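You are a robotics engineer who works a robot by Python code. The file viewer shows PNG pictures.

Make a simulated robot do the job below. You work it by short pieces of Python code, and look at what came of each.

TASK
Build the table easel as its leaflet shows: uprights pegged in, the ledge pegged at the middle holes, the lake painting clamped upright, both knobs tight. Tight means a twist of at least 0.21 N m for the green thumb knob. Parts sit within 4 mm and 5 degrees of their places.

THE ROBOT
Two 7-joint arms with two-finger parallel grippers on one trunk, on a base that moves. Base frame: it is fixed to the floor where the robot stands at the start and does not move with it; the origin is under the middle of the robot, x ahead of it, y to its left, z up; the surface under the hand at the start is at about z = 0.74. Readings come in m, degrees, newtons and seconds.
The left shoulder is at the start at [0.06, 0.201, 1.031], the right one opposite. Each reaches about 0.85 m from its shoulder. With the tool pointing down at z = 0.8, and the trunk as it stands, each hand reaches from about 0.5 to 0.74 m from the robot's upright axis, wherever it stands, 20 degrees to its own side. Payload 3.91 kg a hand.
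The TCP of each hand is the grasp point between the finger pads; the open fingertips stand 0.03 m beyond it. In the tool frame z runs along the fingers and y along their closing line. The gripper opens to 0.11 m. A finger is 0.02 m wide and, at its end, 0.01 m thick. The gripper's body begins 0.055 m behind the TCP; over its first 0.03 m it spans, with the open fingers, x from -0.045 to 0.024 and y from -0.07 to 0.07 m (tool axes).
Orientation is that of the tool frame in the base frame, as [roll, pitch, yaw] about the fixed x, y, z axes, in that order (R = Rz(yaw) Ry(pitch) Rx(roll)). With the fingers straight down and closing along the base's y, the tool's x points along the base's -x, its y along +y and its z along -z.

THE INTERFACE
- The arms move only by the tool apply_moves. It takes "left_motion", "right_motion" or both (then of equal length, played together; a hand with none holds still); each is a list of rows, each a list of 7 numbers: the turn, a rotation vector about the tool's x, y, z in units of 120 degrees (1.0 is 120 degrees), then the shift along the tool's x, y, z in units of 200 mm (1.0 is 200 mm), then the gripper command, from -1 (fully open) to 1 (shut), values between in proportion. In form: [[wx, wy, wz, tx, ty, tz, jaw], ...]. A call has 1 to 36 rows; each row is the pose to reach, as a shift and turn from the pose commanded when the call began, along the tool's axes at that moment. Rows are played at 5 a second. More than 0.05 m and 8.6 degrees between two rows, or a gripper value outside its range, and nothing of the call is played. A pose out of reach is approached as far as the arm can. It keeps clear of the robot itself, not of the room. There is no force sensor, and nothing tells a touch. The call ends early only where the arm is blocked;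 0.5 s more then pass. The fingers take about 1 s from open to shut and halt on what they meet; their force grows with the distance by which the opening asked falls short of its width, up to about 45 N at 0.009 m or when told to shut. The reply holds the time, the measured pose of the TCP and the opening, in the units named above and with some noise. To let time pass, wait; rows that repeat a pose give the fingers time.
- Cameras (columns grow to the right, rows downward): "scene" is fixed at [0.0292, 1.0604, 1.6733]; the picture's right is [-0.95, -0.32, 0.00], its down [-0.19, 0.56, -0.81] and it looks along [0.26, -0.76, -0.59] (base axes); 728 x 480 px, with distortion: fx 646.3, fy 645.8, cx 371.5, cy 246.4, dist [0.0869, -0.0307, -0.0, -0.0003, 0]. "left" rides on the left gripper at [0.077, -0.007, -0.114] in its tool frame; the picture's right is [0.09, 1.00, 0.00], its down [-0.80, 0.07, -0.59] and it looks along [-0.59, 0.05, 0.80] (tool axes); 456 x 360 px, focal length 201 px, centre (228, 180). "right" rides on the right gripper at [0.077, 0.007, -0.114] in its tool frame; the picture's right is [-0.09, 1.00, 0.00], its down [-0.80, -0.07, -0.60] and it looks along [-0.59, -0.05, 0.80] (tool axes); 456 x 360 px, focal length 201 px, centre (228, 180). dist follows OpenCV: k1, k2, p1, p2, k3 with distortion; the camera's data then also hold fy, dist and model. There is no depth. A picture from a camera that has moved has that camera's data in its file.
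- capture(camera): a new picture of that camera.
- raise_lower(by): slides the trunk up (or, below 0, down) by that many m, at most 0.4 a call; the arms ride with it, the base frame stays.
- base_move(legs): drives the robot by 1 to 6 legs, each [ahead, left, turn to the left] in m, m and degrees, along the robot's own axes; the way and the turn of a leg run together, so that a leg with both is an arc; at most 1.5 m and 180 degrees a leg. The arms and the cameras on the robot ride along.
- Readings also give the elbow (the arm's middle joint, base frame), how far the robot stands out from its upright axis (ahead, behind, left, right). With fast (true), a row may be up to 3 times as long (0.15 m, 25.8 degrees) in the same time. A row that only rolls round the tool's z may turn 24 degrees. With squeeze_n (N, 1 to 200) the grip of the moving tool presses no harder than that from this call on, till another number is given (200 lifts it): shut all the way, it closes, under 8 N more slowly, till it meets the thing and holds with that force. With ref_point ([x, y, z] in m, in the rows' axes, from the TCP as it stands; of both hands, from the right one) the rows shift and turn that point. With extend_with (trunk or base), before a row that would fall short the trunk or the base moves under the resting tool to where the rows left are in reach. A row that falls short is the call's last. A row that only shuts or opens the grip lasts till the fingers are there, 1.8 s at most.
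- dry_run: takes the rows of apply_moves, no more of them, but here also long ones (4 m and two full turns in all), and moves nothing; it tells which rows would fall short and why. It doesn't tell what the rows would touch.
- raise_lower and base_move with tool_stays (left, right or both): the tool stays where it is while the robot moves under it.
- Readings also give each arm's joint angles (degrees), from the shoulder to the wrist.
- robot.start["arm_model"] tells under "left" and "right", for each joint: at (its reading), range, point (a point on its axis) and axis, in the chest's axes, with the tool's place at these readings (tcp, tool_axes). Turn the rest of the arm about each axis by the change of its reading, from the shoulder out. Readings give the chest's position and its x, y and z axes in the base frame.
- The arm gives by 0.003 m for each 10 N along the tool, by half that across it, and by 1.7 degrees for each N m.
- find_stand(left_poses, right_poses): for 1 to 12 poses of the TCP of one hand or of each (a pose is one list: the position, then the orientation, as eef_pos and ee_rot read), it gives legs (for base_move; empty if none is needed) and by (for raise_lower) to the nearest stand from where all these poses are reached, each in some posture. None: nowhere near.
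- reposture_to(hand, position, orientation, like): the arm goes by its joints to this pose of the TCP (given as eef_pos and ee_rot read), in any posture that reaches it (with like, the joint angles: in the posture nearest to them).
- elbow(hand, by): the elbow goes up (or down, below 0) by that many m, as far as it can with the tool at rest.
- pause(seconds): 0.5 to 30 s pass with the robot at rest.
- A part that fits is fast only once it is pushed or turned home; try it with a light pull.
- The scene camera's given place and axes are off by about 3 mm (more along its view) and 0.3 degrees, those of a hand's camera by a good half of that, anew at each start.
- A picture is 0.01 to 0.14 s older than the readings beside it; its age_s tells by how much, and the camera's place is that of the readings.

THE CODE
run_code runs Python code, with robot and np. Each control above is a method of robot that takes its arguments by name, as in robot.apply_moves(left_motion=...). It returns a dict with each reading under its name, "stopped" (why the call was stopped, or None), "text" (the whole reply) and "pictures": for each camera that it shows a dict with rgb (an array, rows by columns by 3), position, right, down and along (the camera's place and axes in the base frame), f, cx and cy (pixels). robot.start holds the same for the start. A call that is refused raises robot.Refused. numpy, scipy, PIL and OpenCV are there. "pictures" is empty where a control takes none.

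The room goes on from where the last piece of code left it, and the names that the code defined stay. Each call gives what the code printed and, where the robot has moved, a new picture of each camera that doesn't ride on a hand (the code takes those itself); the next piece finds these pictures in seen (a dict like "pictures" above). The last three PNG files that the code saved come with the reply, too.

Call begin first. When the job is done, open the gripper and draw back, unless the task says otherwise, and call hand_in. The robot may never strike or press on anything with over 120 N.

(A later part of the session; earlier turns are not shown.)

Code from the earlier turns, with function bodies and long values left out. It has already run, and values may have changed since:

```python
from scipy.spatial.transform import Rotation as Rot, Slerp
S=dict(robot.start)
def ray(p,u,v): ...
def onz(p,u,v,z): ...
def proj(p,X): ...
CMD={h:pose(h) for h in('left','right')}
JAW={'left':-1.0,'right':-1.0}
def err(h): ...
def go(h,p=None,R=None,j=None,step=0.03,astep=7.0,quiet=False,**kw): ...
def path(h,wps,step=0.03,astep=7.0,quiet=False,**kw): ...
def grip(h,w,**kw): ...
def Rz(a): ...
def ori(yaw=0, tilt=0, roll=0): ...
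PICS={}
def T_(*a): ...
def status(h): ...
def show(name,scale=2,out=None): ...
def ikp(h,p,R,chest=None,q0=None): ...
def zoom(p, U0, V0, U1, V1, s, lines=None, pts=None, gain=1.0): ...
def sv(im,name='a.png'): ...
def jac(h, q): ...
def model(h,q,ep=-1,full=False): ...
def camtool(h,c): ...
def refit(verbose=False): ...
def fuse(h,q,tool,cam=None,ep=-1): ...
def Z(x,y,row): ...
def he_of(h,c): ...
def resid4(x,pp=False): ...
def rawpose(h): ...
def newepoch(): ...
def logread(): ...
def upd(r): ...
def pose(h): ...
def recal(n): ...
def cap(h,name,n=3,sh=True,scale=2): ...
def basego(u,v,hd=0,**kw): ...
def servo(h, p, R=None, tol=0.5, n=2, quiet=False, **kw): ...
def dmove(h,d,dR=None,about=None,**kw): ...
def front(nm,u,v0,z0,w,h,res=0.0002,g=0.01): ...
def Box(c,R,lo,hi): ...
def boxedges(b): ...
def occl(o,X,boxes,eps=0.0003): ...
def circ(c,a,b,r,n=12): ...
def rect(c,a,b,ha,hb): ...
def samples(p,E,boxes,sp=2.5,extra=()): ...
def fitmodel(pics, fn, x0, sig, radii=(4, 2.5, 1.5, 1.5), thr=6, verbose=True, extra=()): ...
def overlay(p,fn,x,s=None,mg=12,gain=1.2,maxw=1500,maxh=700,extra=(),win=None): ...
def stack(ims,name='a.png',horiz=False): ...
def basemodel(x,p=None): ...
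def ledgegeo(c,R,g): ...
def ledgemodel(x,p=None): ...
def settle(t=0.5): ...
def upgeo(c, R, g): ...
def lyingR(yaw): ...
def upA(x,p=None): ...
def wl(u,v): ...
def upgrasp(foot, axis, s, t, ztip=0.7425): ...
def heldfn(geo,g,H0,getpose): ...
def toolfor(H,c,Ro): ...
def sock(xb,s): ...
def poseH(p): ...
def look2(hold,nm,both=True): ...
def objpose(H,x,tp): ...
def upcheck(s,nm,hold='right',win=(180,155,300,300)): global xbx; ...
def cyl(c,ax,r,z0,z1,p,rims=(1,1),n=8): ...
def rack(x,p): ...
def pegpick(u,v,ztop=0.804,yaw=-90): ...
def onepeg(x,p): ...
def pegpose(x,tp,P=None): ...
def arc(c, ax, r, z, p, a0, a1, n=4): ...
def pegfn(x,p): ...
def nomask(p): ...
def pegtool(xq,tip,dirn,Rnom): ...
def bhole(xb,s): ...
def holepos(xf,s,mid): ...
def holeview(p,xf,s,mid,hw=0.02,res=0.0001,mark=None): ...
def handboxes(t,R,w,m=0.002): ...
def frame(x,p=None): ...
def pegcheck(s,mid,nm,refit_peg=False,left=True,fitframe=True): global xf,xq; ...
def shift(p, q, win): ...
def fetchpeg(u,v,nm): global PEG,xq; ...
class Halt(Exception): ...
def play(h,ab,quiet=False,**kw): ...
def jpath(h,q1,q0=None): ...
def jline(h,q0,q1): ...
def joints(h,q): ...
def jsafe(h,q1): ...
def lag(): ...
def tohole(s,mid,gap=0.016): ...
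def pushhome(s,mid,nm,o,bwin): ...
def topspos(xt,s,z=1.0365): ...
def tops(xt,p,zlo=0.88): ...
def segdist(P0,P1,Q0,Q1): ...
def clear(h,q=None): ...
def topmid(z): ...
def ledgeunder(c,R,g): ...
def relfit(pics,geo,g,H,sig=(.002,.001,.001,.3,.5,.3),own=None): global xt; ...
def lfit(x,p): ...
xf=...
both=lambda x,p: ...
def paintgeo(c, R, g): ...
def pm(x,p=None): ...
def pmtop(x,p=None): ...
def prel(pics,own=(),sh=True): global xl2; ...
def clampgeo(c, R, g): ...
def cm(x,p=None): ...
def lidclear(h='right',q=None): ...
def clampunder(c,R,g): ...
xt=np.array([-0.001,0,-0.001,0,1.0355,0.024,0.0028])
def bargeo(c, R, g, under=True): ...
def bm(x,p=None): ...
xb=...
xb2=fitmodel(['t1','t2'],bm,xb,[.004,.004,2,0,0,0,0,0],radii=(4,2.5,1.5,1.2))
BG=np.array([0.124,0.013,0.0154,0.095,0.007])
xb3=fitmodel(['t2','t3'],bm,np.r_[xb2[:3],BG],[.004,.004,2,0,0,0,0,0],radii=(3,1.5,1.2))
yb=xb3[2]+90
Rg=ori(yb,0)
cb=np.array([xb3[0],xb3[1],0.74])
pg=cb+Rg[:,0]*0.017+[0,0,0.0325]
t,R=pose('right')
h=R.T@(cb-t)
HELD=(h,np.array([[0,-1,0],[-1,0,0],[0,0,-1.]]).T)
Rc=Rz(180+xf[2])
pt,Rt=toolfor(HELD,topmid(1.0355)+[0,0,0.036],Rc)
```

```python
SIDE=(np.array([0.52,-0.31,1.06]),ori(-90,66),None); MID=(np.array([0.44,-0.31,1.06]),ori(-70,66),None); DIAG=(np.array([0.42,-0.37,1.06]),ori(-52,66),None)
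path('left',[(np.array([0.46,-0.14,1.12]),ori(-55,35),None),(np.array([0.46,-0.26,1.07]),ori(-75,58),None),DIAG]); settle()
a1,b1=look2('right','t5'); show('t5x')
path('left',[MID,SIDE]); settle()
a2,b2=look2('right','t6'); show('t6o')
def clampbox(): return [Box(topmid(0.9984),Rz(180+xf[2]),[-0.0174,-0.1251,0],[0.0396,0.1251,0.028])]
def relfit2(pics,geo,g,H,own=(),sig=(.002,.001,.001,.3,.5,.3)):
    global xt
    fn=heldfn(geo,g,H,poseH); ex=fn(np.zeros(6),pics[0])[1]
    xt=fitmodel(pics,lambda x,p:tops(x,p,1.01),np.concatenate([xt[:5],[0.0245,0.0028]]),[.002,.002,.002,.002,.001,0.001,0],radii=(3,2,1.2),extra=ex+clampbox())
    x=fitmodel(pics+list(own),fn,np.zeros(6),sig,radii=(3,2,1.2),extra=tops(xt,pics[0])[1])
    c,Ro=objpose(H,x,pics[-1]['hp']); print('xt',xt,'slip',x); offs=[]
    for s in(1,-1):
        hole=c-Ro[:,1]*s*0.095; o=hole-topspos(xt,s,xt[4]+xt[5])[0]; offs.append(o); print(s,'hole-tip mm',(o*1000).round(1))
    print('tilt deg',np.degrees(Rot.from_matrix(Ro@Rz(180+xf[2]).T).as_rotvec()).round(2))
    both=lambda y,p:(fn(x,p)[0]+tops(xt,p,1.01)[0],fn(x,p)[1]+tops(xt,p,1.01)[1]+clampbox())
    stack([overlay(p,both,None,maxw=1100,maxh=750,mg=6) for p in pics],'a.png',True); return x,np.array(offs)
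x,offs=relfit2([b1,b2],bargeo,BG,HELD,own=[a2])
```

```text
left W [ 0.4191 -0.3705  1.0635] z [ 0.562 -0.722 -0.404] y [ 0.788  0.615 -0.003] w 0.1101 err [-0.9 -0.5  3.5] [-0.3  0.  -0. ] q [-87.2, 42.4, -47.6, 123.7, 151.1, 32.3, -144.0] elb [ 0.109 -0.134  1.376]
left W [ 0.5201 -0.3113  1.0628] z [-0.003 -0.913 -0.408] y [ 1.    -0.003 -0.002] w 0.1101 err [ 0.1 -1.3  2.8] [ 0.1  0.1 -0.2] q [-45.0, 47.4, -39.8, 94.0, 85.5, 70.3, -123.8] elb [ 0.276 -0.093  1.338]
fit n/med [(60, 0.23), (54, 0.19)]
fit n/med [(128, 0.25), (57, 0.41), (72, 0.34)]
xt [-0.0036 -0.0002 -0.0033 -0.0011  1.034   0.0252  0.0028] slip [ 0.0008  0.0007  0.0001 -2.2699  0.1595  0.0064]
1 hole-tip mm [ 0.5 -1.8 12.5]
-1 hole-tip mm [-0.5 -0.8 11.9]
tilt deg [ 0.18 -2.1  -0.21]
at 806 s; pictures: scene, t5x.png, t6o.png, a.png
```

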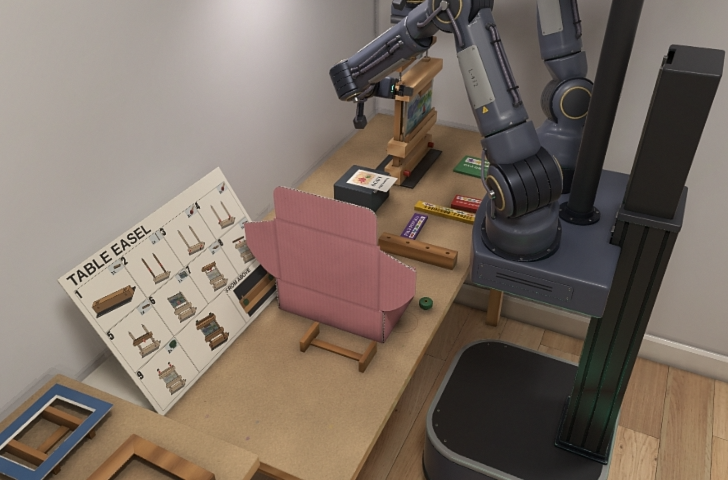

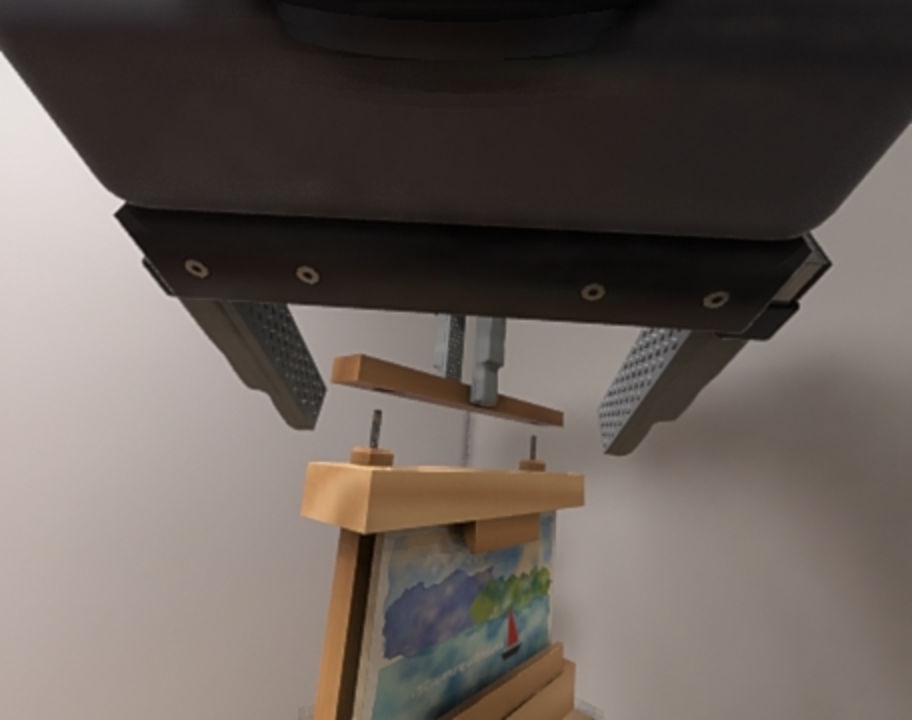

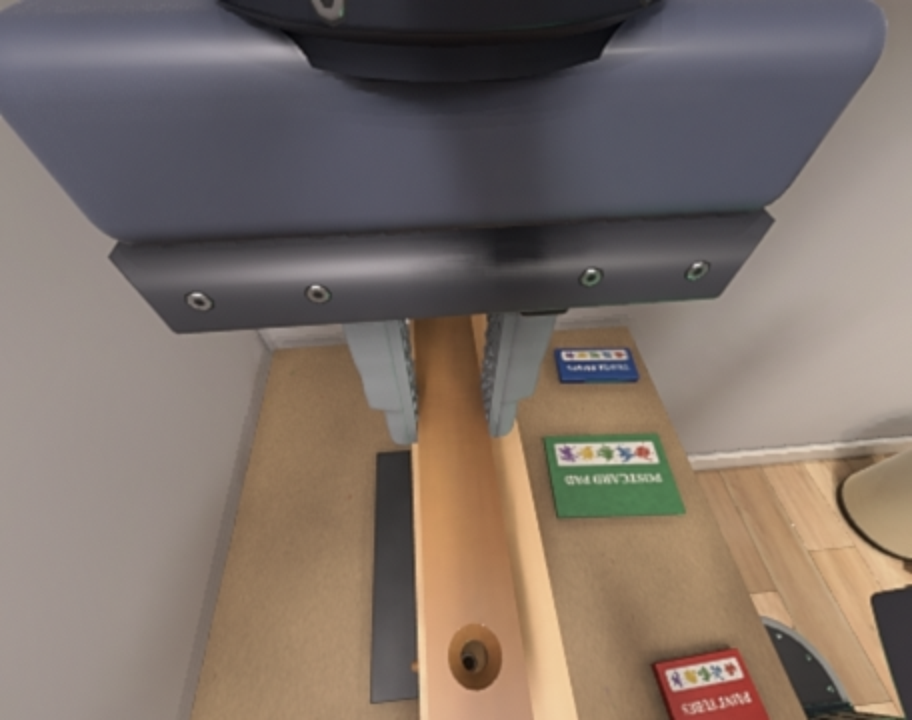

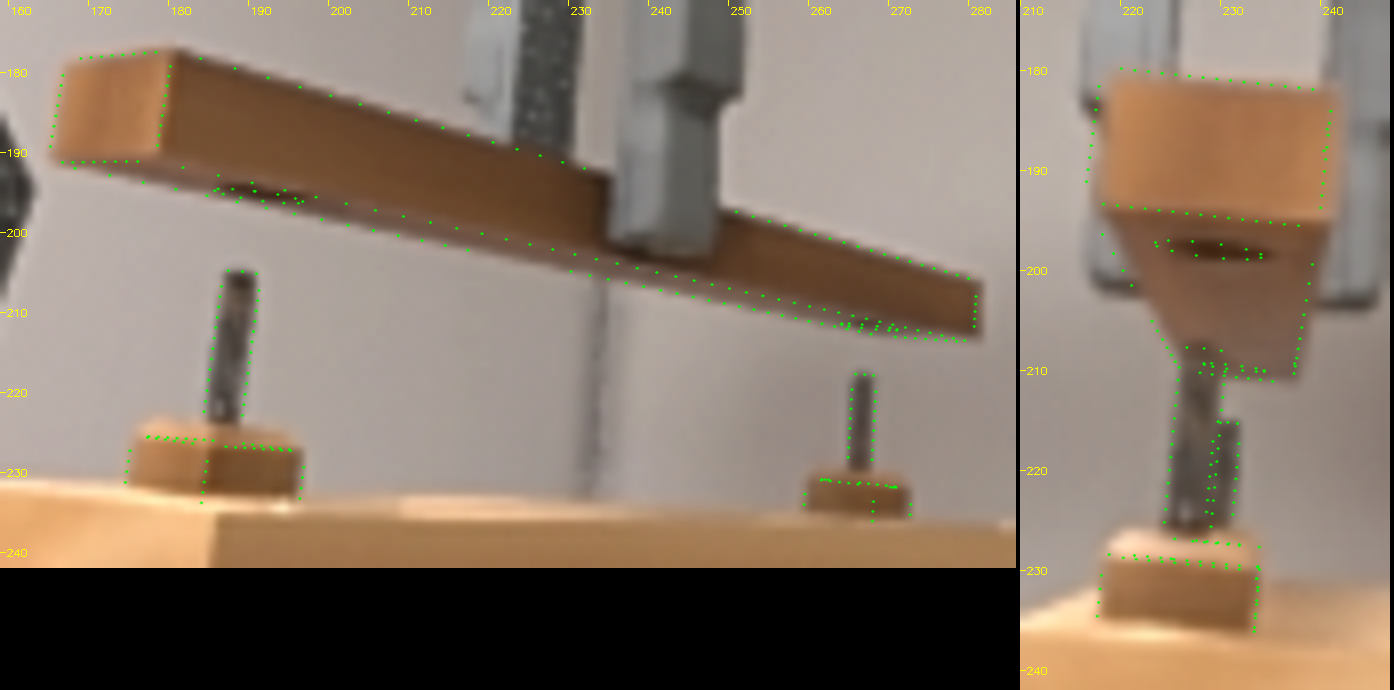

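```python
dmove('right',[0.0004,0.0012,-0.009],step=0.004); settle(); a2,b2=look2('right','t7'); im=[zoom(b2,205,170,255,245,8,gain=1.3),zoom(a2,215,300,260,355,10,gain=1.3)]
for i in range(7):
    dmove('right',[0,0,-0.003],step=0.002)
    e=err('right')[0]
    if e[2]>2.6: print('resist'); break
settle(); a2,b2=look2('right','t8'); im+=[zoom(b2,205,170,255,245,8,gain=1.3),zoom(a2,215,300,260,355,10,gain=1.3)]
stack(im,'a.png',True)
```

```text
right W [ 0.5255 -0.5008  1.0938] z [-0.002 -0.    -1.   ] y [ 1.     0.004 -0.002] w 0.0252 err [-1.2  1.2  0.9] [-0.   0.  -0.1] q [-22.1, 23.3, -32.2, 80.8, -8.0, 76.6, 83.7] elb [ 0.221 -0.466  1.373]
right W [ 0.525  -0.5012  1.0911] z [-0.004 -0.001 -1.   ] y [ 1.     0.004 -0.004] w 0.0252 err [-1.7  0.7  1.1] [-0.1  0.1 -0.1] q [-22.0, 23.4, -32.2, 81.2, -8.0, 76.2, 83.7] elb [ 0.221 -0.466  1.373]
right W [ 0.525  -0.501   1.0889] z [-0.001  0.001 -1.   ] y [ 1.     0.004 -0.001] w 0.0252 err [-1.7  0.9  1.9] [-0.  -0.  -0.1] q [-21.9, 23.4, -32.2, 81.5, -7.9, 75.7, 83.6] elb [ 0.226 -0.467  1.373]
right W [ 0.5251 -0.5023  1.0855] z [-0.002  0.001 -1.   ] y [ 1.     0.004 -0.002] w 0.0252 err [-1.6 -0.3  1.5] [ 0.   0.  -0.1] q [-21.6, 23.6, -32.2, 81.9, -7.8, 75.1, 83.4] elb [ 0.228 -0.469  1.373]
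right W [ 0.5254 -0.5027  1.0822] z [-0.003 -0.    -1.   ] y [ 1.     0.003 -0.003] w 0.0252 err [-1.3 -0.7  1.2] [-0.1  0.1 -0.2] q [-21.4, 23.8, -32.2, 82.1, -7.8, 74.7, 83.4] elb [ 0.226 -0.47   1.373]
right W [ 0.5263 -0.5023  1.0792] z [-0.001 -0.001 -1.   ] y [ 1.     0.004 -0.001] w 0.0252 err [-0.4 -0.3  1.2] [-0.1 -0.  -0.1] q [-21.3, 24.0, -32.2, 82.5, -7.7, 74.0, 83.3] elb [ 0.227 -0.467  1.371]
right W [ 0.5254 -0.502   1.0753] z [-0.003 -0.001 -1.   ] y [ 1.     0.004 -0.003] w 0.0252 err [-1.3 -0.   0.4] [-0.1  0.1 -0.1] q [-21.2, 24.1, -32.2, 83.0, -7.7, 73.5, 83.3] elb [ 0.227 -0.467  1.371]
right W [ 0.5256 -0.5025  1.0722] z [-0.003 -0.    -1.   ] y [ 1.     0.004 -0.003] w 0.0252 err [-1.1 -0.5  0.2] [-0.1  0.1 -0.1] q [-21.0, 24.3, -32.2, 83.3, -7.6, 73.0, 83.2] elb [ 0.229 -0.466  1.371]
at 813 s; pictures: scene, a.png
```

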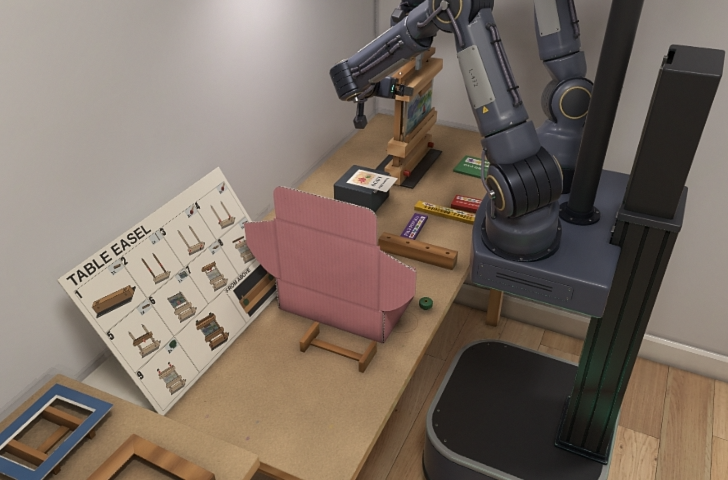

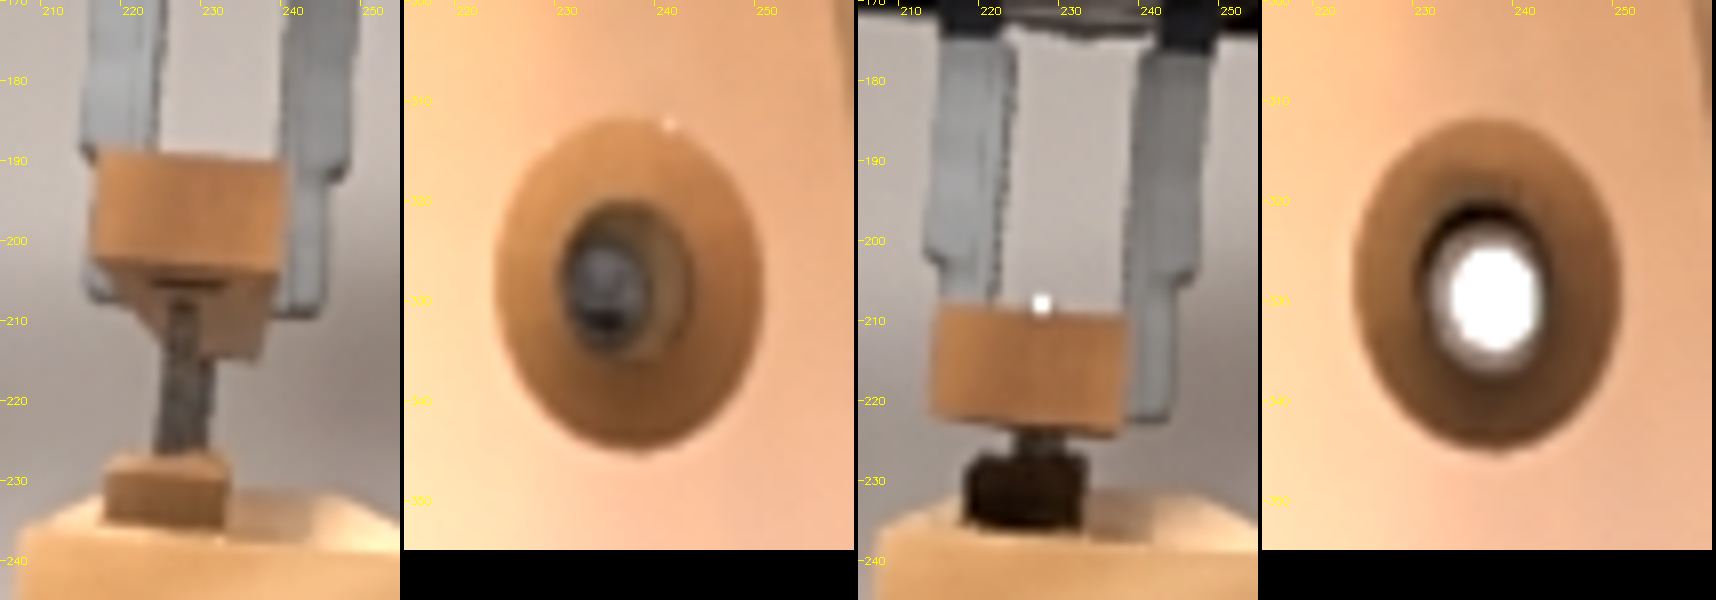

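```python
for i in range(5):
    dmove('right',[0,0,-0.0015],step=0.002)
    e=err('right')[0]
    if e[2]>2.2: print('resist'); break
dmove('right',[0,0,0.0015],step=0.002)
grip('right',0.033); grip('right',0.05)
dmove('right',[0,0,0.03],step=0.01); dmove('right',[0,0,0.04],step=0.02); settle()
cap('left','t9',sh=False); cap('right','t9r')
path('left',[MID,DIAG]); settle(); cap('left','t10',sh=False)
stack([zoom('t10',140,185,310,285,7,gain=1.3),zoom('t9',200,185,265,285,7,gain=1.3)],'a.png',True)
```

```text
right W [ 0.5256 -0.5024  1.0716] z [-0.002 -0.    -1.   ] y [ 1.     0.004 -0.002] w 0.0252 err [-1.1 -0.5  1.2] [-0.1  0.  -0.1] q [-21.0, 24.3, -32.2, 83.4, -7.6, 72.8, 83.2] elb [ 0.227 -0.468  1.368]
right W [ 0.5254 -0.5018  1.0694] z [-0.003 -0.001 -1.   ] y [ 1.     0.004 -0.003] w 0.0252 err [-1.2  0.2  0.5] [-0.1  0.1 -0.1] q [-21.0, 24.4, -32.2, 83.7, -7.6, 72.5, 83.3] elb [ 0.229 -0.466  1.372]
right W [ 0.5263 -0.5016  1.0688] z [-0.003 -0.002 -1.   ] y [ 1.     0.004 -0.003] w 0.0252 err [-0.4  0.3  1.4] [-0.2  0.1 -0.1] q [-21.0, 24.6, -32.2, 83.6, -7.6, 72.4, 83.3] elb [ 0.231 -0.467  1.37 ]
right W [ 0.5261 -0.5017  1.068 ] z [-0.003 -0.005 -1.   ] y [ 1.     0.004 -0.003] w 0.0252 err [-0.6  0.3  2.1] [-0.3  0.1 -0.1] q [-21.0, 24.6, -32.2, 83.8, -7.7, 72.2, 83.4] elb [ 0.231 -0.467  1.37 ]
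right W [ 0.5266 -0.5018  1.068 ] z [-0.    -0.005 -1.   ] y [ 1.     0.005 -0.   ] w 0.0252 err [-0.1  0.2  3.5] [-0.3 -0.1 -0.1] q [-21.0, 24.6, -32.2, 83.8, -7.7, 72.0, 83.3] elb [ 0.231 -0.467  1.37 ]
resist
right W [ 0.5264 -0.5018  1.068 ] z [-0.002 -0.005 -1.   ] y [ 1.     0.005 -0.002] w 0.0252 err [-0.3  0.2  2. ] [-0.3 -0.  -0.1] q [-21.0, 24.6, -32.2, 83.8, -7.7, 72.1, 83.3] elb [ 0.231 -0.467  1.37 ]
right W [ 0.5256 -0.502   1.0671] z [-0.004 -0.003 -1.   ] y [ 1.     0.003 -0.004] w 0.0327 err [-1.  -0.   1.2] [-0.2  0.1 -0.1] q [-20.9, 24.6, -32.2, 83.9, -7.6, 72.1, 83.3] elb [ 0.231 -0.467  1.37 ]
right W [ 0.5254 -0.5026  1.0671] z [-0.001 -0.001 -1.   ] y [ 1.     0.005 -0.001] w 0.0499 err [-1.3 -0.7  1.2] [-0.1 -0.1 -0. ] q [-20.8, 24.4, -32.2, 84.1, -7.6, 71.9, 83.1] elb [ 0.229 -0.468  1.367]
right W [ 0.5255 -0.5023  1.0978] z [ 0.001 -0.001 -1.   ] y [1.    0.006 0.001] w 0.0499 err [-1.2 -0.3  1.9] [-0.1 -0.1 -0. ] q [-22.1, 23.0, -32.2, 80.4, -8.1, 77.1, 83.5] elb [ 0.222 -0.467  1.37 ]
right W [ 0.5247 -0.502   1.1342] z [ 0.001 -0.002 -1.   ] y [1.    0.005 0.001] w 0.0499 err [-2.  -0.  -1.8] [-0.1 -0.1 -0.1] q [-23.3, 21.9, -32.0, 75.4, -8.7, 83.4, 83.9] elb [ 0.217 -0.472  1.374]
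left W [ 0.4202 -0.3729  1.0606] z [ 0.564 -0.717 -0.41 ] y [0.787 0.617 0.001] w 0.1101 err [ 0.2 -2.9  0.6] [0.2 0.1 0.1] q [-87.0, 43.1, -47.3, 123.1, 151.3, 31.9, -143.9] elb [ 0.109 -0.138  1.375]
at 823 s; pictures: scene, t9r.png, a.png
```

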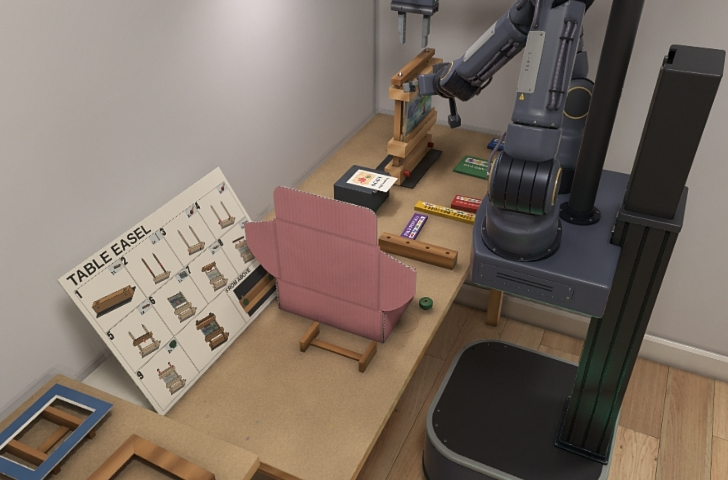

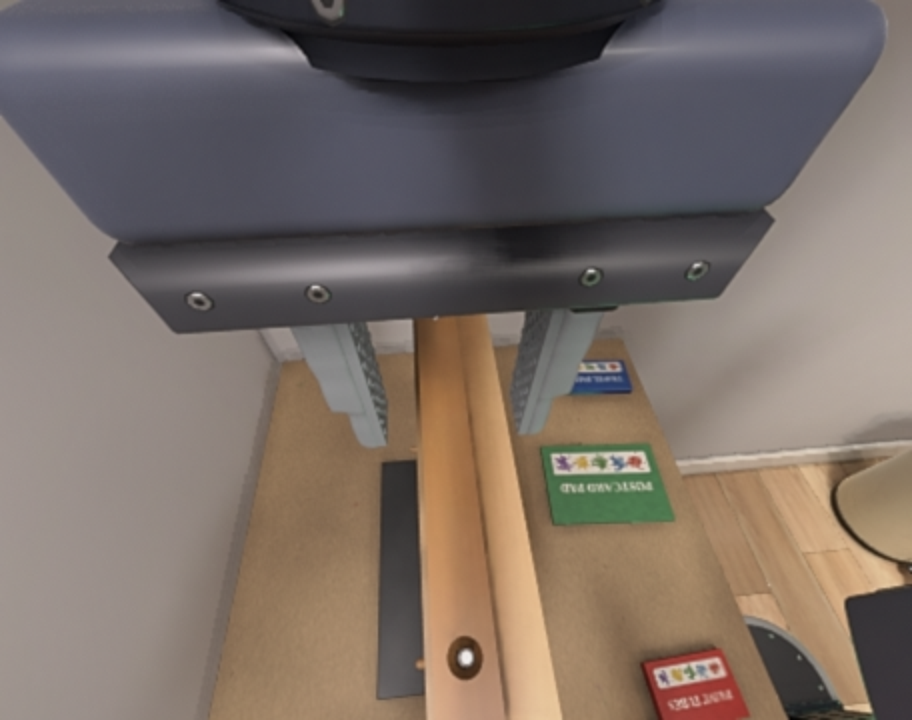

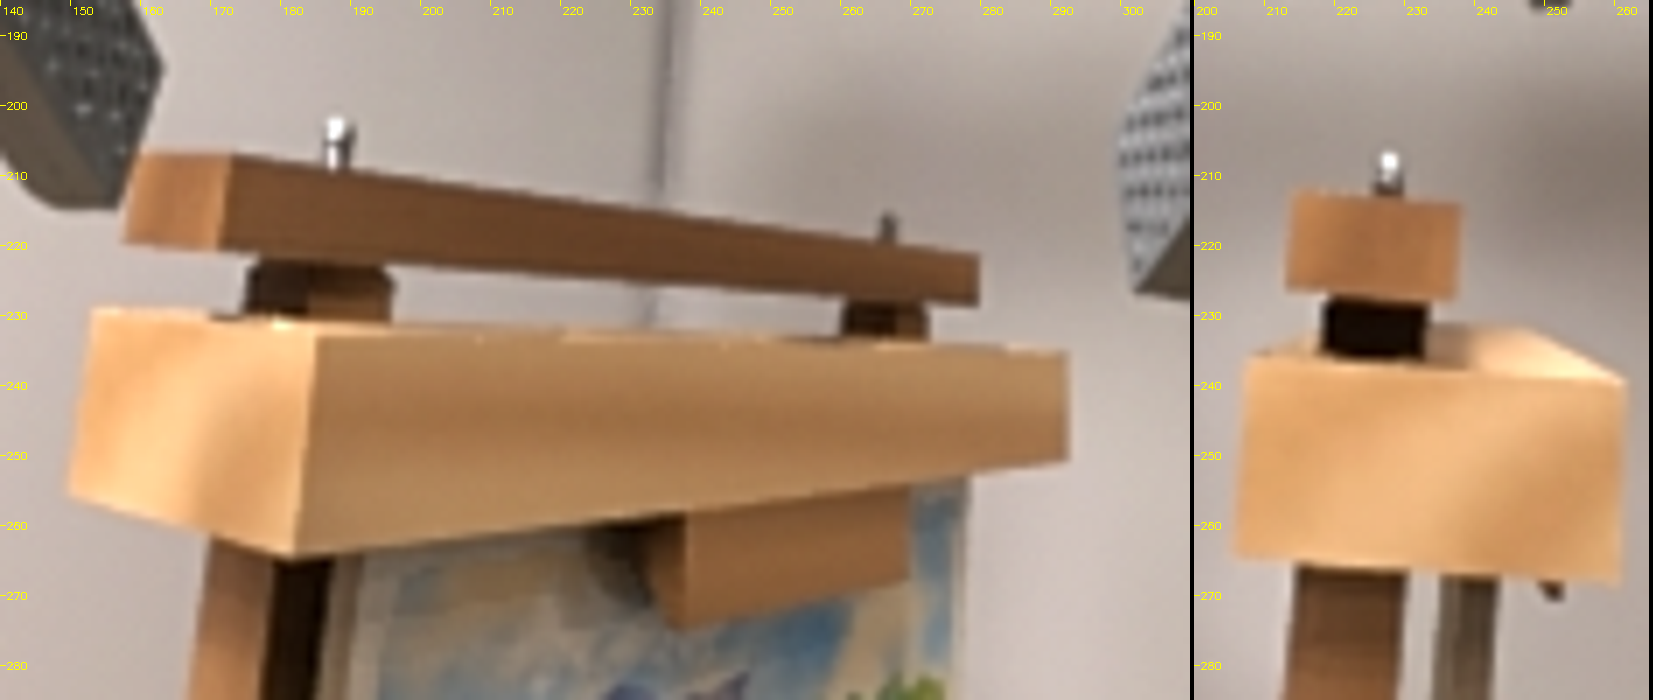

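```python
path('left',[(np.array([0.44,-0.29,1.07]),ori(-68,60),None),(np.array([0.46,-0.14,1.12]),ori(-55,35),None),(np.array([0.45,0.10,1.17]),ori(-20,10),None)])
path('right',[(np.array([0.47,-0.42,1.15]),ori(-30,0),None),(np.array([0.44,-0.30,1.10]),ori(20,0),None),(np.array([0.43,-0.12,0.93]),ori(60,0),None),(np.array([0.425,-0.07,0.85]),ori(90,0),None)]); print(clear('right'))
settle(); cap('right','n1')
sv(zoom('c3',390,200,456,250,12,gain=1.8),'a.png')
```

```text
left W [0.4499 0.099  1.1685] z [ 0.169 -0.057 -0.984] y [0.341 0.94  0.004] w 0.1101 err [-0.1 -1.  -1.5] [ 0.1 -0.3  0.1] q [-74.7, 25.0, -102.7, 91.4, 14.3, 77.6, -48.3] elb [ 0.137 -0.03   1.397]
right W [ 0.4251 -0.0703  0.8484] z [ 0.004 -0.002 -1.   ] y [-1.    -0.001 -0.004] w 0.0499 err [ 0.1 -0.3 -1.6] [-0.1 -0.2  0. ] q [-39.2, 64.1, 7.3, 87.8, -30.1, 46.6, -22.6] elb [ 0.333 -0.278  1.271]
[np.float64(0.303), np.float64(0.442)]
at 835 s; pictures: scene, n1.png, a.png
```

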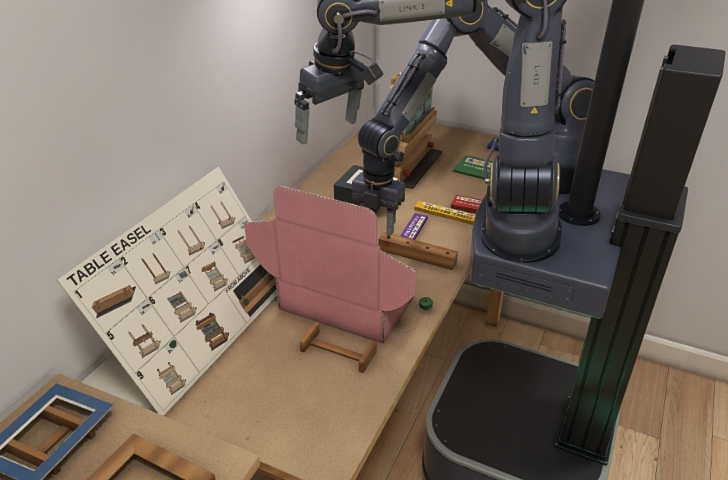

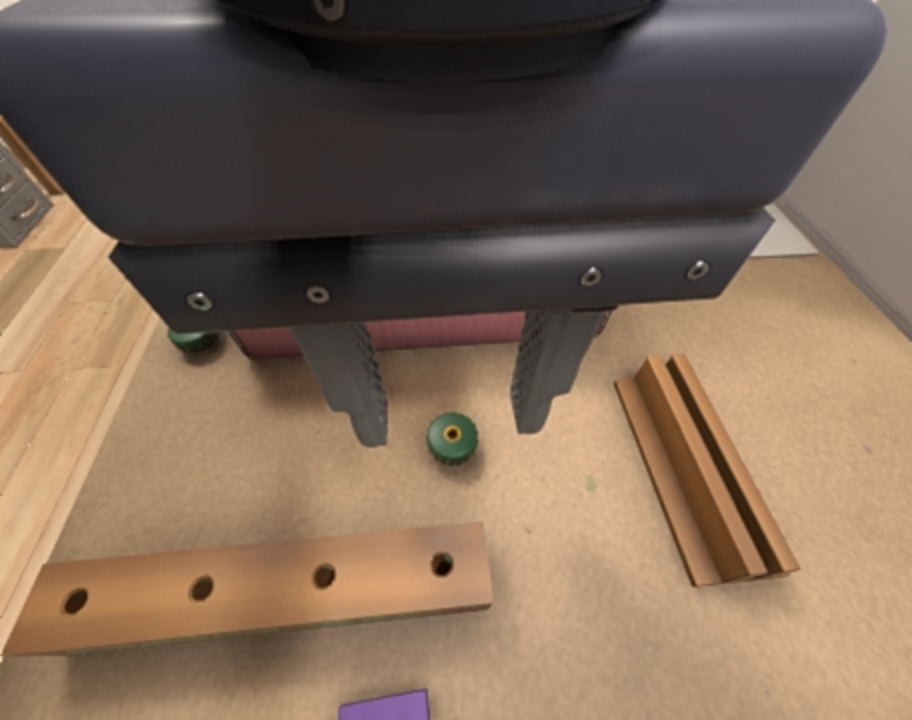

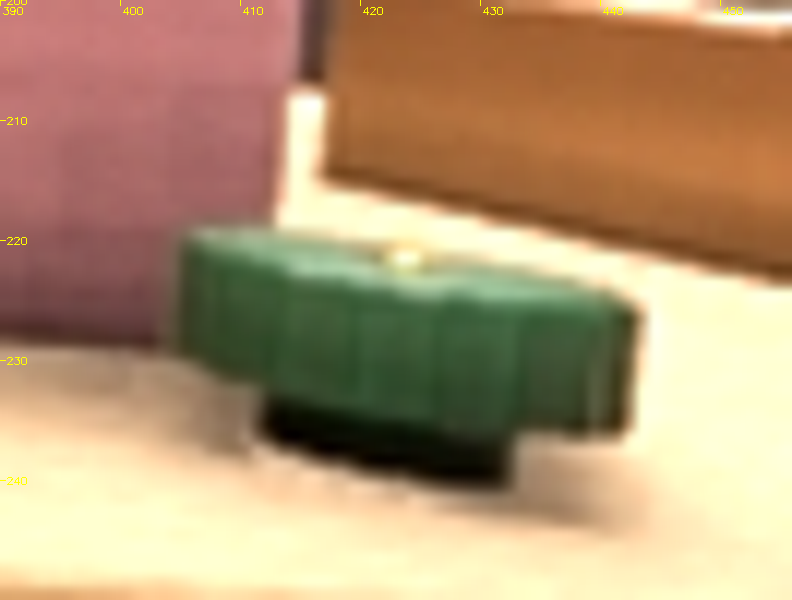

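```python
go('right',np.array([0.424,-0.095,0.815]),ori(90,0),step=0.02); settle(); cap('right','n2',sh=False)
go('right',np.array([0.424,-0.045,0.805]),ori(90,0),step=0.02); settle(); cap('right','n3',sh=False)
def knobgeo(c,R,g,p):
    # c: centre of the hub's bottom face
    r,z0,z1,rh,rb,ri=g; ax=R[:,2]
    E=cyl(c,ax,r,z0,z1-0.001,p,(1,1))+cyl(c,ax,rh,0,z0-0.001,p,(1,0))
    if (p['position']-c)@ax>z1+0.02: E+=circ(c+ax*z1,R[:,0],R[:,1],rb)+circ(c+ax*z1,R[:,0],R[:,1],ri)
    else: E+=[(p['position'],p['position'])]*24
    return E,[Box(c,R,[-r*.7,-r*.7,z0+.001],[r*.7,r*.7,z1-.002]),Box(c,R@Rz(45),[-r*.7,-r*.7,z0+.001],[r*.7,r*.7,z1-.002])]
def km(x,p): return knobgeo(np.array([x[0],x[1],0.74]),np.eye(3),x[2:],p)
print(T_('n1',452,434,'p2',464,674,'p1',247,628))
xk=fitmodel(['n1','n2','n3','p1','p2'],km,[0.425,-0.046,0.0153,0.008,0.020,0.0085,0.0053,0.003],[.004,.004,.001,.001,.002,0,.001,.0005],radii=(4,2.5,1.5,1.2)); print(xk)
stack([overlay(n,km,xk,s=9,mg=5) for n in('n1','n2','n3','p2')],'a.png',True)
```

```text
right W [ 0.4243 -0.096   0.8129] z [ 0.003 -0.002 -1.   ] y [-1.    -0.    -0.003] w 0.0499 err [ 0.3 -1.  -2.1] [-0.1 -0.2  0. ] q [-37.1, 65.9, 5.0, 91.9, -32.3, 40.1, -22.3] elb [ 0.343 -0.28   1.259]
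right W [ 0.4238 -0.0471  0.8045] z [ 0.003 -0.004 -1.   ] y [-1.    -0.002 -0.003] w 0.0499 err [-0.2 -2.1 -0.5] [-0.2 -0.2  0.1] q [-40.6, 71.8, 6.4, 82.8, -30.8, 44.1, -21.1] elb [ 0.345 -0.249  1.236]
(array([ 0.4267, -0.0467,  0.7578]), [0.0003, 0.0003, 0.0004])
fit n/med [(57, 0.29), (58, 0.25), (69, 0.43), (74, 0.35), (63, 0.38)]
[ 0.4268 -0.0467  0.0146  0.0066  0.0181  0.0085  0.0028  0.0028]
at 838 s; pictures: scene, a.png
```

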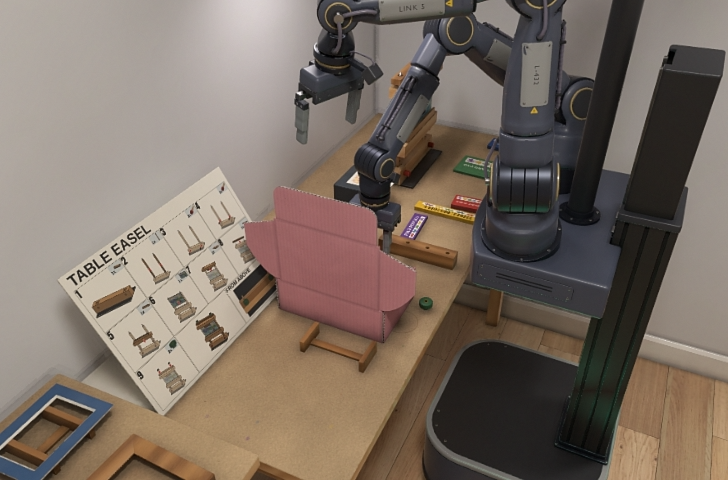

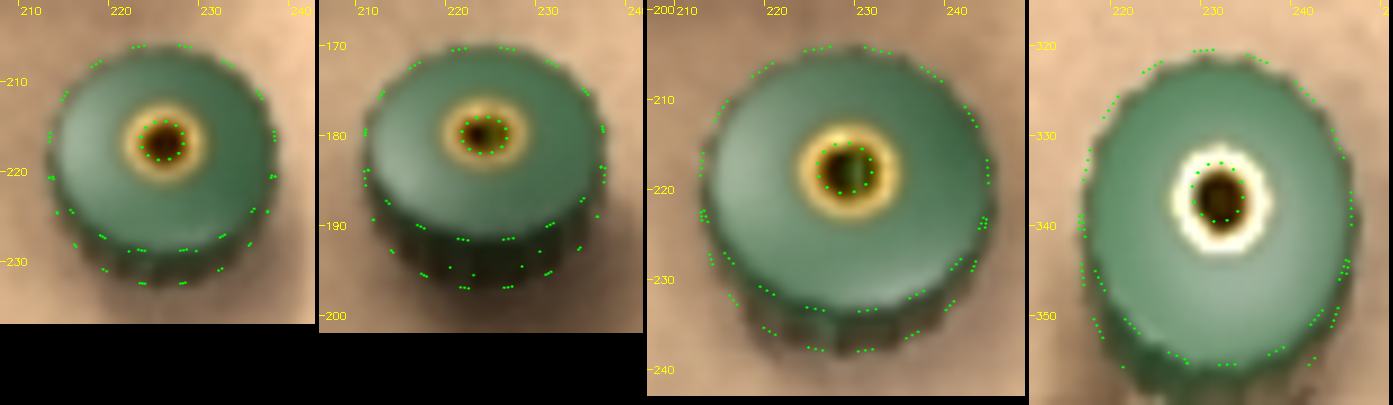

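```python
KG=np.array([0.015,0.0066,0.0181,0.0085,0.0055,0.0028])
def ring(p,guess,rad=9):
    # centre of the brass insert (raw pixel coordinates)
    q=proj(p,[guess])[0]; im=p['rgb'].astype(float); yy,xx=np.mgrid[:360,:456]+0.5
    for it in range(3):
        d=np.hypot(xx-q[0],yy-q[1]); m=np.clip((im[...,0]-im[...,1]*0.9+8)/14,0,1)*(d<rad)
        q=np.array([(m*xx).sum(),(m*yy).sum()])/m.sum()
    return q
def knobintool(p,zt):
    # where the insert's centre lies in the tool frame, given its tool z
    t,R=p['hp']; q=ring(p,t+R[:,2]*zt); o,d=ray(p,*q); o=R.T@(o-t); d=R.T@d; return o+d*(zt-o[2])/d[2]
for n in('n1','n2','n3'): print(onz(PICS[n],*ring(PICS[n],[0.4268,-0.0467,0.758],7.5),0.7581))
Rg=ori(90,0)
servo('right',[0.4268,-0.0467,0.79],Rg,step=0.008,n=1)
servo('right',[0.4268,-0.0467,0.7738],Rg,step=0.006,tol=0.4,n=3); settle()
a=look2('right','n4',both=False); t,R=a['hp']; print(t, knobintool(a,t[2]-0.7581)); sv(zoom(a,180,160,280,250,8,gain=1.3),'a.png')
```

```text
[ 0.4264 -0.0469  0.7581]
[ 0.4266 -0.0467  0.7581]
[ 0.4269 -0.047   0.7581]
right W [ 0.4262 -0.0464  0.7895] z [-0.002  0.003 -1.   ] y [-1.    -0.001  0.002] w 0.0499 err [-0.9 -1.8 -0.7] [ 0.  -0.1  0.2] q [-39.9, 73.8, 6.2, 81.9, -31.0, 42.7, -21.5] elb [ 0.348 -0.246  1.226]
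right W [ 0.4274 -0.0466  0.7741] z [-0.004  0.001 -1.   ] y [-1.     0.     0.004] w 0.0499 err [ 0.1 -1.6 -0.1] [0.  0.3 0.3] q [-39.6, 76.0, 5.7, 80.7, -31.3, 41.7, -21.5] elb [ 0.349 -0.241  1.214]
[ 0.4271 -0.0462  0.7745] [0.0008 0.0008 0.0164]
at 842 s; pictures: scene, a.png
```

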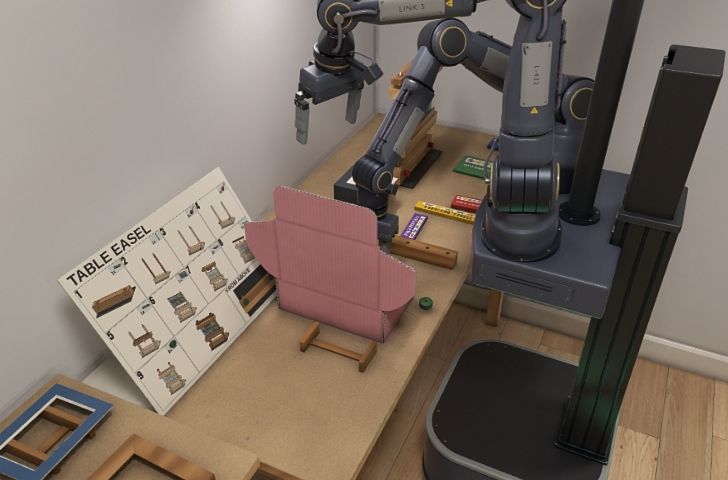

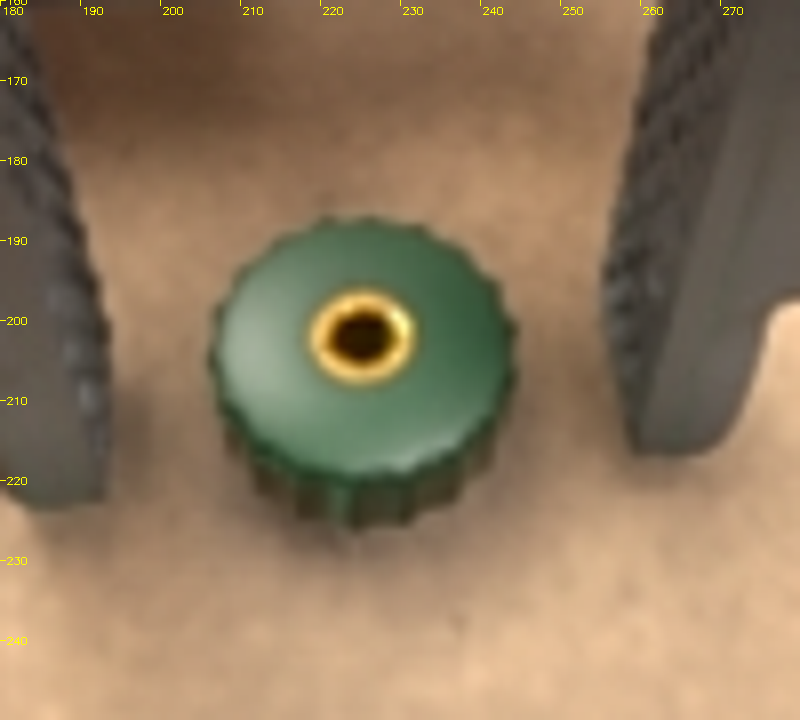

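```python
dmove('right',[-0.0005,-0.0007,-0.0003],step=0.002)
grip('right',0.036); grip('right',0.0,squeeze_n=20); settle()
a=look2('right','n5',both=False); t,R=a['hp']; ZT=t[2]-0.7581; print(t,S['right_grip_width'], knobintool(a,ZT))
dmove('right',[0,0,0.04],step=0.01); settle()
a=look2('right','n6',both=False); k=knobintool(a,ZT); print(k); sv(zoom(a,180,160,280,250,8,gain=1.3),'a.png')
```

```text
right W [ 0.4272 -0.0469  0.7745] z [-0.003  0.002 -1.   ] y [-1.     0.     0.003] w 0.0499 err [ 0.4 -1.2  0.6] [0.1 0.2 0.3] q [-39.6, 75.8, 5.7, 81.0, -31.4, 41.5, -21.4] elb [ 0.354 -0.241  1.213]
right W [ 0.4266 -0.0459  0.7743] z [-0.002  0.004 -1.   ] y [-1.     0.005  0.002] w 0.036 err [-0.2 -0.2  0.4] [0.1 0.1 0. ] q [-39.8, 75.8, 5.6, 81.1, -31.3, 41.3, -21.0] elb [ 0.351 -0.237  1.212]
right W [ 0.4266 -0.0462  0.7744] z [-0.     0.002 -1.   ] y [-1.     0.004  0.001] w 0.0281 err [-0.2 -0.5  0.5] [0.  0.1 0. ] q [-39.9, 75.8, 5.5, 81.1, -31.3, 41.4, -21.0] elb [ 0.352 -0.24   1.211]
[ 0.4263 -0.0459  0.7747] 0.0281 [-0.0002  0.001   0.0166]
right W [ 0.4258 -0.0474  0.8146] z [-0.001  0.002 -1.   ] y [-1.     0.004  0.001] w 0.0281 err [-1.  -1.7  0.7] [0.1 0.1 0. ] q [-40.2, 70.6, 6.9, 82.8, -30.2, 45.1, -21.6] elb [ 0.343 -0.253  1.239]
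[-0.0002  0.001   0.0166]
at 847 s; pictures: scene, a.png
```

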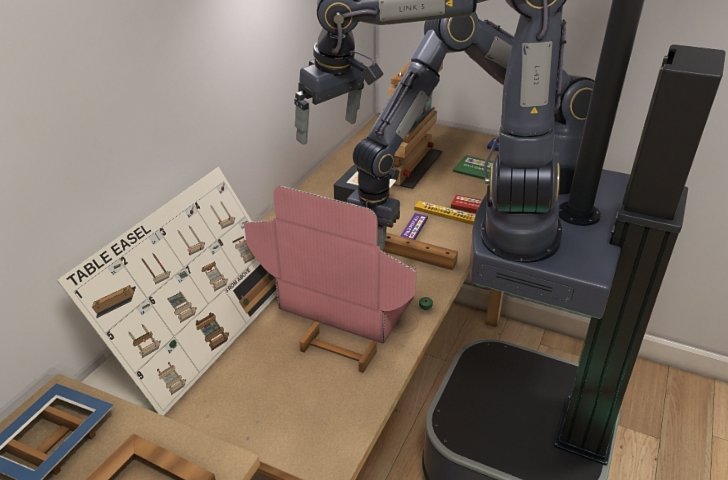

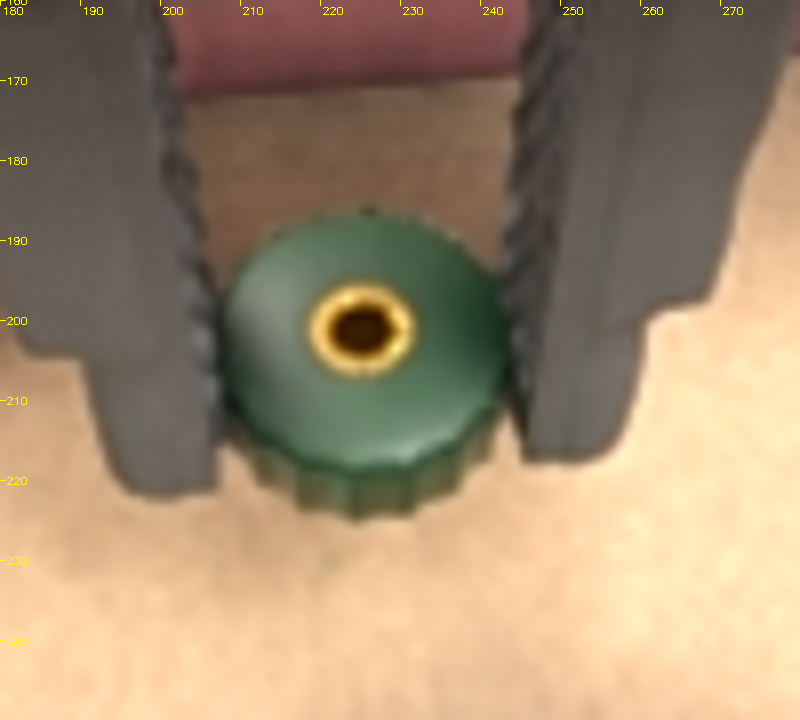

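```python
K0=ring(a,a['hp'][0]+a['hp'][1][:,2]*ZT); print('ring px',K0)
ST={s:topspos(xt,s,1.06)[0] for s in(1,-1)}; print(ST)
path('right',[(np.array([0.43,-0.12,0.98]),ori(90,0),None),(np.array([0.44,-0.30,1.14]),ori(90,0),None),(np.array([0.50,-0.52,1.15]),ori(90,0),None),(np.array([ST[-1][0],ST[-1][1],1.13]),ori(90,0),None)],step=0.03); print(clear('right'))
servo('right',[ST[-1][0],ST[-1][1],1.105],ori(90,0),step=0.01)
q=ikp('left',[0.44,-0.42,1.07],ori(-62,66),q0=[-87.0, 43.1, -47.3, 123.1, 151.3, 31.9, -143.9])
```

```text
ring px [231.8189 158.9634]
{1: array([ 0.5245, -0.4224,  1.06  ]), -1: array([ 0.5263, -0.6134,  1.06  ])}
right W [ 0.5272 -0.6132  1.129 ] z [ 0.005 -0.002 -1.   ] y [-1.    -0.004 -0.005] w 0.0281 err [ 1.   0.2 -1. ] [-0.1 -0.3  0.2] q [11.5, 21.8, -2.1, 66.3, -18.8, 86.8, -103.6] elb [ 0.221 -0.541  1.349]
[np.float64(0.332), np.float64(0.276)]
right W [ 0.5267 -0.6128  1.1054] z [-0.01   0.003 -1.   ] y [-1.    -0.005  0.01 ] w 0.0281 err [-1.3 -0.3  0.9] [0.  0.1 0.2] q [12.4, 22.6, -2.3, 69.2, -18.6, 83.9, -103.5] elb [ 0.225 -0.542  1.347]
left err 0.0 q [ -76.   45.  -39.  111.  133.   33. -134.] elbow [ 0.156 -0.142  1.368] wrist [ 0.352 -0.255  1.153]
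at 855 s; pictures: scene
```

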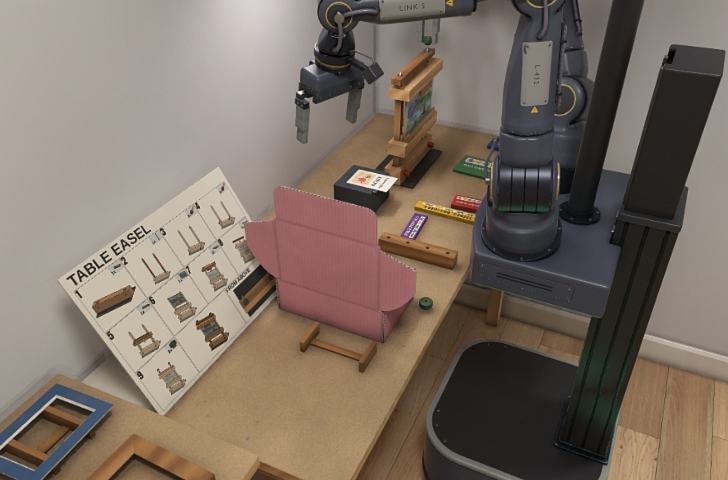

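```python
def roll(h,deg,dz=0.0,astep=12,quiet=True,**kw):
    # clockwise seen from above for deg>0, about the commanded tool axis
    p,R=CMD[h]; n=max(1,int(np.ceil(abs(deg)/astep)))
    ab=[(p+np.array([0,0,dz])*i/n,R@Rz(deg*i/n),JAW[h]) for i in range(1,n+1)]
    return play(h,ab,quiet,**kw)
path('left',[(np.array([0.46,-0.14,1.12]),ori(-55,35),None),(np.array([0.45,-0.28,1.09]),ori(-70,60),None),(np.array([0.42,-0.46,1.09]),ori(-58,66),None)])
go('right',np.array([ST[-1][0],ST[-1][1],1.128]),ori(90,0),step=0.01); roll('right',-50); status('right')
ims=[];imx=[]
for i in range(4):
    if i: roll('right',90)
    settle(); a,b=look2('right','m%d'%i); status('right')
    ims.append(zoom(a,195,175,260,265,6,gain=1.2,pts=[ST[-1]])); q=np.array([456,360])-proj(b,[ST[-1]])[0]; U,V=q.astype(int); imx.append(zoom(b,U-24,V-45,U+25,V+20,8,gain=1.4,pts=[ST[-1]]))
stack(ims,'a.png',True); stack(imx,'b.png',True)
```

```text
left W [ 0.4189 -0.4576  1.091 ] z [ 0.484 -0.775 -0.406] y [0.849 0.529 0.   ] w 0.1101 err [-1.1  2.4  1. ] [-0.  -0.  -0.1] q [-85.4, 46.3, -40.9, 108.3, 140.2, 23.8, -132.0] elb [ 0.117 -0.154  1.369]
right W [ 0.5235 -0.612   1.1299] z [ 0.001 -0.    -1.   ] y [-1.    -0.003 -0.001] w 0.0281 err [-2.7  1.4  1.9] [-0.  -0.1  0.2] q [11.5, 21.2, -2.0, 67.1, -18.8, 86.9, -103.4] elb [ 0.219 -0.539  1.349]
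right W [ 0.5261 -0.6123  1.1287] z [-0.001 -0.003 -1.   ] y [-0.641 -0.768  0.003] w 0.0281 err [-0.2  1.1  0.7] [-0.1  0.1  0.1] q [16.4, 21.8, 5.6, 66.6, -21.9, 87.7, -151.4] elb [ 0.216 -0.55   1.346]
right W [ 0.5257 -0.6124  1.1289] z [-0.002 -0.002 -1.   ] y [-0.642 -0.766  0.003] w 0.0281 err [-0.6  1.   0.9] [-0.1  0.1  0. ] q [16.4, 21.8, 5.6, 66.6, -21.9, 87.8, -151.3] elb [ 0.22  -0.551  1.348]
right W [ 0.5246 -0.613   1.1285] z [-0.005  0.    -1.   ] y [-0.769  0.64   0.004] w 0.0281 err [-1.7  0.4  0.5] [0.  0.3 0.2] q [7.9, 21.9, -7.7, 66.5, -16.6, 86.8, -65.0] elb [ 0.222 -0.534  1.354]
right W [ 0.5258 -0.6134  1.129 ] z [-0.003 -0.001 -1.   ] y [ 0.642  0.767 -0.002] w 0.0281 err [-0.5  0.   1. ] [-0.1  0.1  0.1] q [-1.1, 22.8, -21.7, 66.4, -10.9, 85.8, 21.5] elb [ 0.228 -0.51   1.355]
right W [ 0.5258 -0.613   1.1283] z [-0.    -0.001 -1.   ] y [ 0.768 -0.64   0.   ] w 0.0281 err [-0.5  0.4  0.3] [-0.   0.   0.2] q [-11.9, 25.3, -39.7, 66.6, -2.5, 85.0, 105.9] elb [ 0.239 -0.486  1.364]
at 871 s; pictures: scene, a.png, b.png
```

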